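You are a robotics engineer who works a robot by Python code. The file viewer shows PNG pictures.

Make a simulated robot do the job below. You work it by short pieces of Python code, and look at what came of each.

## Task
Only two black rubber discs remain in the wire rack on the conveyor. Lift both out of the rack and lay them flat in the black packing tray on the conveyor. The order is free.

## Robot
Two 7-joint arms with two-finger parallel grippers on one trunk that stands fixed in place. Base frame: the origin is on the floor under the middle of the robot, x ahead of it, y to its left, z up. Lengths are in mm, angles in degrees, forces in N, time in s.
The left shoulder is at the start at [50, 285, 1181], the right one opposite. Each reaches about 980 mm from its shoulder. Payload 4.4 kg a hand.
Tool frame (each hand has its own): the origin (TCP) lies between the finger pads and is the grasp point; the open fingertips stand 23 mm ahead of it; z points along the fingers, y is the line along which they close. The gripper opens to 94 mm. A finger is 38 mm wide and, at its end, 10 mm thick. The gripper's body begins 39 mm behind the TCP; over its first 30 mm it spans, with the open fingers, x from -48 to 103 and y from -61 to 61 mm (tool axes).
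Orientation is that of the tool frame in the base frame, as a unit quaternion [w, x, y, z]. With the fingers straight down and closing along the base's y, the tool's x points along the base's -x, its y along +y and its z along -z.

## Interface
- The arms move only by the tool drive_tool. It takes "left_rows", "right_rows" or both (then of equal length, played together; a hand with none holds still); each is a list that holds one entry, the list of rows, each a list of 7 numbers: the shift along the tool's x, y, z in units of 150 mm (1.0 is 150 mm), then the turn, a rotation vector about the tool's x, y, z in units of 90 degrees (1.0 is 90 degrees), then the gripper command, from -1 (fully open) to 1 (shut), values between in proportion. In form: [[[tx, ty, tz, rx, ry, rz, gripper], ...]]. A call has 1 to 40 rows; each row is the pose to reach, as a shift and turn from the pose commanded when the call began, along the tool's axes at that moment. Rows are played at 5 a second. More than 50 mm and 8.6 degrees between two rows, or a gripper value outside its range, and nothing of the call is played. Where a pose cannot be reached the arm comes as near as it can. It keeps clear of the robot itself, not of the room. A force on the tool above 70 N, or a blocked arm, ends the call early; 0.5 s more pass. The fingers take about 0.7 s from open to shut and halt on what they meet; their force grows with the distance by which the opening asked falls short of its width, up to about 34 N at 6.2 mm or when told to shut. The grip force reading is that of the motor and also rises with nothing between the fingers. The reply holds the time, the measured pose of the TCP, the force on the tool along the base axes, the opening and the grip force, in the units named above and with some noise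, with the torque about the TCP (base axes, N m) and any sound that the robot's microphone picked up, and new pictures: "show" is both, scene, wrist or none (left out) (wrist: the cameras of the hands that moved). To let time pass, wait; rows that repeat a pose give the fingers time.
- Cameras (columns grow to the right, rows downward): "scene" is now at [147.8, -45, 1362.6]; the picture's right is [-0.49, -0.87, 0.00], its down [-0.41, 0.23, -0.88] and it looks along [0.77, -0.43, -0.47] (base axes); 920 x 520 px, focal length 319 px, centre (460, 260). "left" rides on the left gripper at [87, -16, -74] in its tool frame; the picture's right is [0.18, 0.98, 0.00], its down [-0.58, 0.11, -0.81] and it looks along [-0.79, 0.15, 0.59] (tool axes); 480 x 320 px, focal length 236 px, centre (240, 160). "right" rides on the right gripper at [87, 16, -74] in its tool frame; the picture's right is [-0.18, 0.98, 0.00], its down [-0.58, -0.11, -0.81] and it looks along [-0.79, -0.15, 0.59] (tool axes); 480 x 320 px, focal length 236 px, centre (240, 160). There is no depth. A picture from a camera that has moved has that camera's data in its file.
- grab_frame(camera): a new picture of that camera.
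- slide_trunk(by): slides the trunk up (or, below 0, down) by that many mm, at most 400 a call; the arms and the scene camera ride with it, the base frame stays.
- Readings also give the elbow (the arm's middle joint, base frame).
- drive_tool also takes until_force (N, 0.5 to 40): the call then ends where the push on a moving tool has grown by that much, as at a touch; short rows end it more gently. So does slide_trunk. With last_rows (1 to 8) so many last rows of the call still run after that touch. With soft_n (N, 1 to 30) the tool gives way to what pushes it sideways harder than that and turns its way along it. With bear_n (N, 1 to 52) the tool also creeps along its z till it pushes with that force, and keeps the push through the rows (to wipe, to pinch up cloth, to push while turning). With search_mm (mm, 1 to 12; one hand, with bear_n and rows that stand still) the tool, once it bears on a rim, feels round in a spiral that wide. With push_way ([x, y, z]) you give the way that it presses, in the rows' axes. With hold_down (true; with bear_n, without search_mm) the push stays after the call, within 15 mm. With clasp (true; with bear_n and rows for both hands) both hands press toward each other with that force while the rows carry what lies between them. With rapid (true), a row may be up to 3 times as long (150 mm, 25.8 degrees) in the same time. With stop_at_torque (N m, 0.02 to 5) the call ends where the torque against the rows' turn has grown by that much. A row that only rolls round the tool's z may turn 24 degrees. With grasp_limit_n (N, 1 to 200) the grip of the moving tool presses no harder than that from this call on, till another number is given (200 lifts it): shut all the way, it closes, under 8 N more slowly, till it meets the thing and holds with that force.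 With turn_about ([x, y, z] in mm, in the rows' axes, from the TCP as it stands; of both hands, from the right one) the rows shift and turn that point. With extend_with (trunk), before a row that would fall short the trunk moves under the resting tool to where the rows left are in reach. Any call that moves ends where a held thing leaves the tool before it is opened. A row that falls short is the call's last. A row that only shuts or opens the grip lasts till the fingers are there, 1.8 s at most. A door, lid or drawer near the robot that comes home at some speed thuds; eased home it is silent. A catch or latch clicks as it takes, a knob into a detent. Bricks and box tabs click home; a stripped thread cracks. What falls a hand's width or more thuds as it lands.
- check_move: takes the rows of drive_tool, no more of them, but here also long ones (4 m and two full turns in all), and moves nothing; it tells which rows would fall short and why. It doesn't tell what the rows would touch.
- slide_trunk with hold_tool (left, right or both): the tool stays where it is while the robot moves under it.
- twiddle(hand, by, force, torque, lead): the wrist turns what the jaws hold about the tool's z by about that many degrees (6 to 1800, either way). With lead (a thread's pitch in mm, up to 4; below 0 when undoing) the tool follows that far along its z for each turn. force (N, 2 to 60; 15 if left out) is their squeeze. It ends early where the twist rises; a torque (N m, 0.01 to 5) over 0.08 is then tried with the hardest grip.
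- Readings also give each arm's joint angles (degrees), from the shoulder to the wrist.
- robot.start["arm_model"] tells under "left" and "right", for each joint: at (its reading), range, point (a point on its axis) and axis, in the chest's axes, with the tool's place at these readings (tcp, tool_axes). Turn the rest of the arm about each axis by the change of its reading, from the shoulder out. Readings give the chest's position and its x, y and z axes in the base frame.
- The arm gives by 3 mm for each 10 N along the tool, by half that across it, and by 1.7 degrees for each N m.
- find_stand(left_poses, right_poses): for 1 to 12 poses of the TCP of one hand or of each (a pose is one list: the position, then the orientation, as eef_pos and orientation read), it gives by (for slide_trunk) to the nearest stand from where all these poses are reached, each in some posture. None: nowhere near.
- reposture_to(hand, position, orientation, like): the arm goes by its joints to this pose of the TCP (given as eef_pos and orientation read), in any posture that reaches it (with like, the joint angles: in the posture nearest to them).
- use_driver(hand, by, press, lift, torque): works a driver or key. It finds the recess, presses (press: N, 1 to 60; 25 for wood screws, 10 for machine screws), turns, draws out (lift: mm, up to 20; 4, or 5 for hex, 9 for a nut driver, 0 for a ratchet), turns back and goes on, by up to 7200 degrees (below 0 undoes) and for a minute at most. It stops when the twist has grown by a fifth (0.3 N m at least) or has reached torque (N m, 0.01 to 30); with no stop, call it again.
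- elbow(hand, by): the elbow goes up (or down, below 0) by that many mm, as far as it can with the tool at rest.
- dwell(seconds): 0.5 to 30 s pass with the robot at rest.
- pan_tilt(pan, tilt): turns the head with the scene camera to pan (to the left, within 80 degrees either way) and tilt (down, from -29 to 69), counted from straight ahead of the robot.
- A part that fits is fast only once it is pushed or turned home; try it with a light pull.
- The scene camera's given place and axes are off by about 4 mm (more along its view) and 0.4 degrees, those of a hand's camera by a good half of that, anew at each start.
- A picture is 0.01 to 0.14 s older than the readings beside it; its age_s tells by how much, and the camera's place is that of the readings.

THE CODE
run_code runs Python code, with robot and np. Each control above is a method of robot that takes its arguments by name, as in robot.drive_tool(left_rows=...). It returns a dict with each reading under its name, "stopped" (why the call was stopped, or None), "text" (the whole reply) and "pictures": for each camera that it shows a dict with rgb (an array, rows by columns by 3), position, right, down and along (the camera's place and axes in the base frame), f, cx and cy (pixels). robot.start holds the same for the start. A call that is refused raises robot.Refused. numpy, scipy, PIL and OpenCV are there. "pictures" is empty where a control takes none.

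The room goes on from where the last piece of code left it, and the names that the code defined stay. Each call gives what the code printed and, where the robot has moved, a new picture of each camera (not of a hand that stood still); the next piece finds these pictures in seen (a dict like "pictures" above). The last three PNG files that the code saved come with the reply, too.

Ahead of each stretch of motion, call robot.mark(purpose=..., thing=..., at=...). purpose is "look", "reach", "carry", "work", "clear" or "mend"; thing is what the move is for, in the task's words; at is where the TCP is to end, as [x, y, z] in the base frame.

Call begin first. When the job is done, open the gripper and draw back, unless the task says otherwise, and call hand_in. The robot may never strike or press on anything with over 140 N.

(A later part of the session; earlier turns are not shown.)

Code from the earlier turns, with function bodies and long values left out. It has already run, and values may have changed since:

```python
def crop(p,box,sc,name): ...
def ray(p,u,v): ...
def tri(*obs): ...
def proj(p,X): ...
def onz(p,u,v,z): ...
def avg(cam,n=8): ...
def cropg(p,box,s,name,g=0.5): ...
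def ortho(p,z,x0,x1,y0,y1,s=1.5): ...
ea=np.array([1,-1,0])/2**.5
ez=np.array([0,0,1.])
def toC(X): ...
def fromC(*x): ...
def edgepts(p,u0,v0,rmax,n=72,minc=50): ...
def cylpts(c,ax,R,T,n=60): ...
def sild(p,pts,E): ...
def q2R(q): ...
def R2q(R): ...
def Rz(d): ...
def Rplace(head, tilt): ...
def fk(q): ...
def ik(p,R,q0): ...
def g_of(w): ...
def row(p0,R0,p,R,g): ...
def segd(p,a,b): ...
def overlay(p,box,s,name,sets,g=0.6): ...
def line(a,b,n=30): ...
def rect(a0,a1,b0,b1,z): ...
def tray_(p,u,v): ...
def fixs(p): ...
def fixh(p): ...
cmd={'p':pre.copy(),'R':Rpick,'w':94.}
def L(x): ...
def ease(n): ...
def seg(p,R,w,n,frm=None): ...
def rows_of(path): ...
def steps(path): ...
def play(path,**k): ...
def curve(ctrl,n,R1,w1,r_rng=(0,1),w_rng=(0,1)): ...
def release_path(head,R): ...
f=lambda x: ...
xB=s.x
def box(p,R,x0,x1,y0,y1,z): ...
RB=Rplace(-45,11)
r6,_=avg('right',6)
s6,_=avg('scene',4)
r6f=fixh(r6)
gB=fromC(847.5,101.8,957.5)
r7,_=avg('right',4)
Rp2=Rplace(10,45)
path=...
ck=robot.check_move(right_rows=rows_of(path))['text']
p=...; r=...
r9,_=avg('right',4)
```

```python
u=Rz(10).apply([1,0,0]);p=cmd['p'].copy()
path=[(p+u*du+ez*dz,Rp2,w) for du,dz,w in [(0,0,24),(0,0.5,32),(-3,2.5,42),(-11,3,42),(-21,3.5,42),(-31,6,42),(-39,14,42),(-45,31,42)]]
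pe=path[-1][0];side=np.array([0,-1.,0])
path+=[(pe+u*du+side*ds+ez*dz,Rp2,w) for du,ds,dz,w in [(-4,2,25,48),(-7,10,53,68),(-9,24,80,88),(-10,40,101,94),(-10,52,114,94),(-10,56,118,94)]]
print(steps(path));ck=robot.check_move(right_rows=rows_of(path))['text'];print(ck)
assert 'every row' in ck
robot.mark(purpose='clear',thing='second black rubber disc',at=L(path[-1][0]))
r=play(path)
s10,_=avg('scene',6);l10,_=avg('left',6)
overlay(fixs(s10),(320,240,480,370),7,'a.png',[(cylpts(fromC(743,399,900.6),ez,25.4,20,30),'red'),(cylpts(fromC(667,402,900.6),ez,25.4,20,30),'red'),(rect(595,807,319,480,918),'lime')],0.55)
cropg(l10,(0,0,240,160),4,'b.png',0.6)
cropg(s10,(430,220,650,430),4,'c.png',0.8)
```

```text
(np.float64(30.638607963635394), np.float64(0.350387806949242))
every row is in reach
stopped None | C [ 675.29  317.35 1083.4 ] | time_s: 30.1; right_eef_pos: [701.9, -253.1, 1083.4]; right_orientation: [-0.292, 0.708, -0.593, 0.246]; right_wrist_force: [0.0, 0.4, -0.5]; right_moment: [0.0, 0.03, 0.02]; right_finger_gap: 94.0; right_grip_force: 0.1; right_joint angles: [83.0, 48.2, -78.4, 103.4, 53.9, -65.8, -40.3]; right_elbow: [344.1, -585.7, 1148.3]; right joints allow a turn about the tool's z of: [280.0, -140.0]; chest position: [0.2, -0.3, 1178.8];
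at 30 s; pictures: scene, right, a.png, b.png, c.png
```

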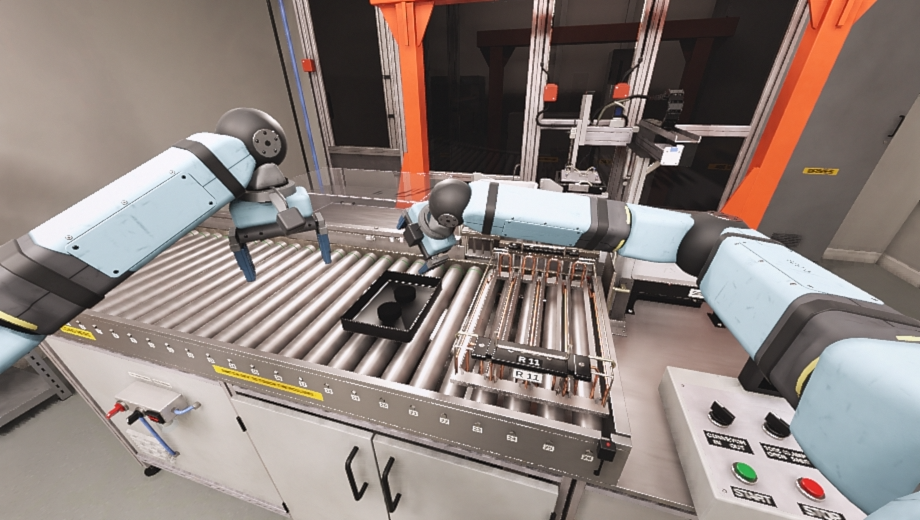

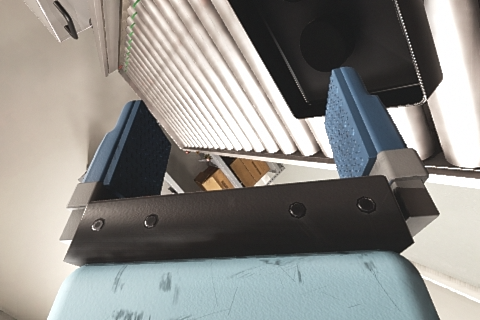

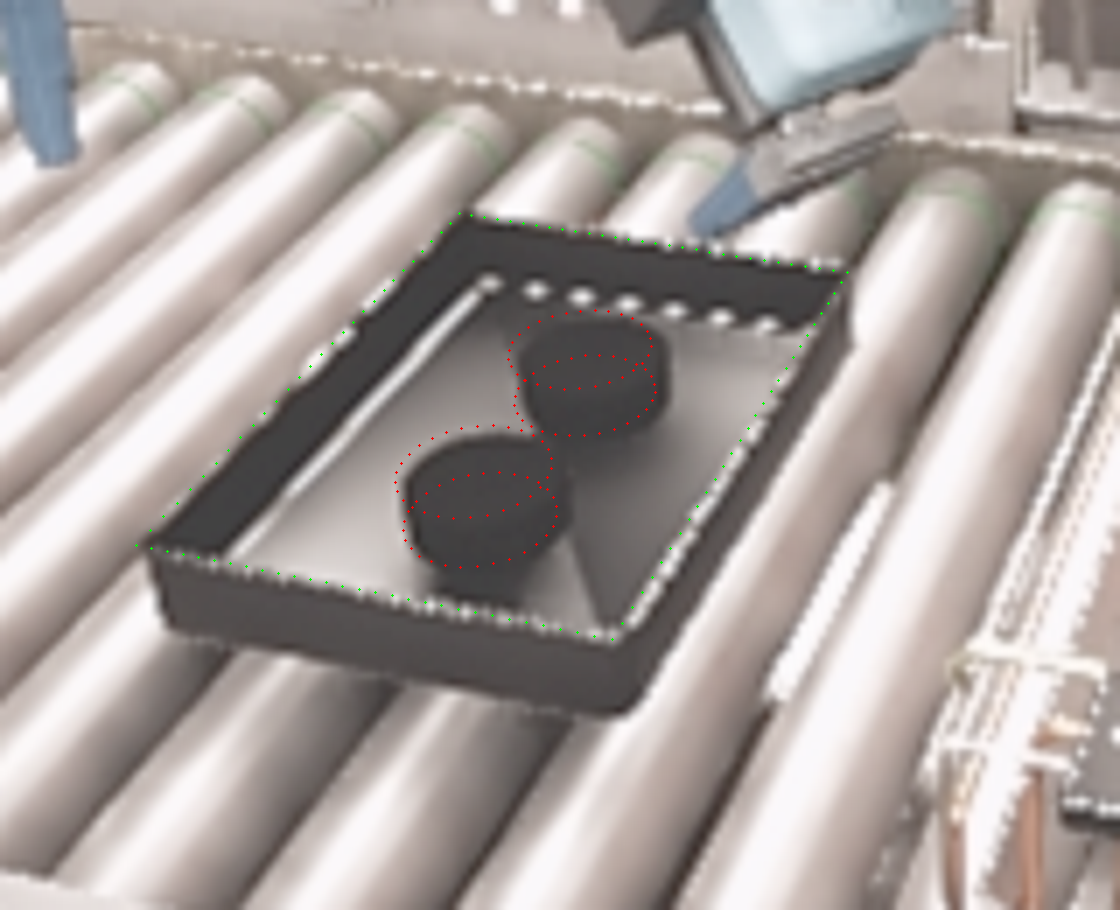

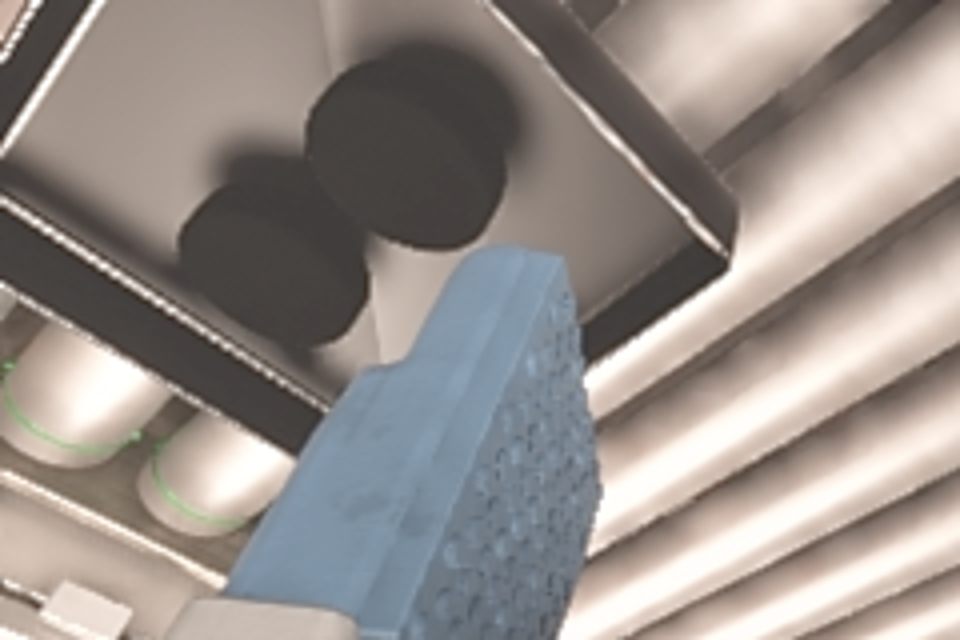

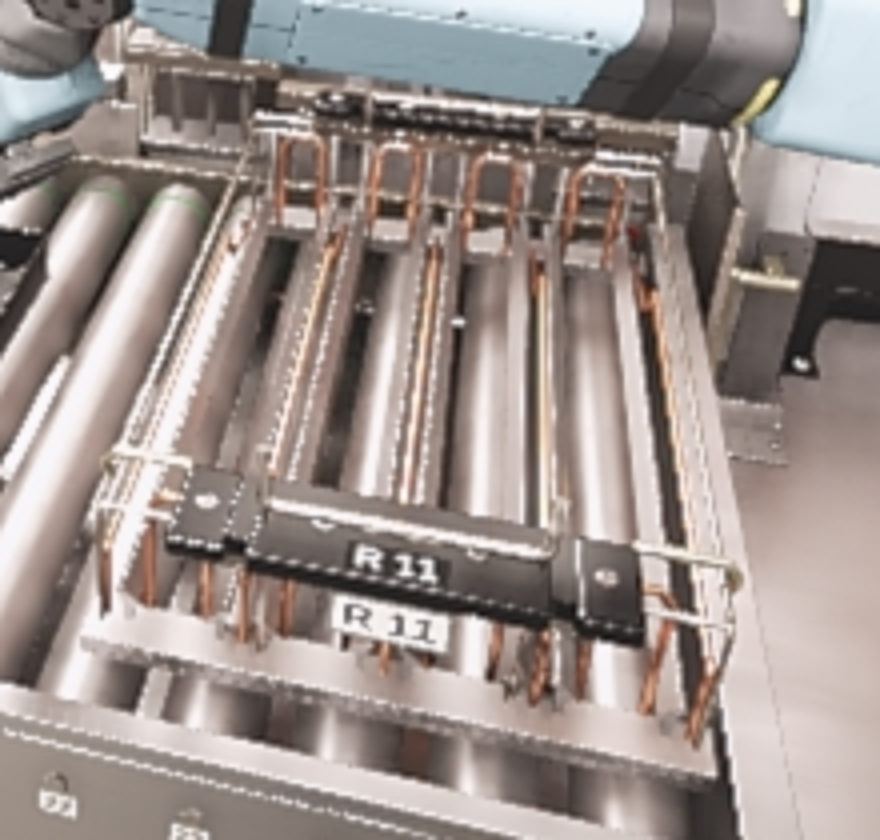

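Request:
hand_in()

```text
Handed in.
```

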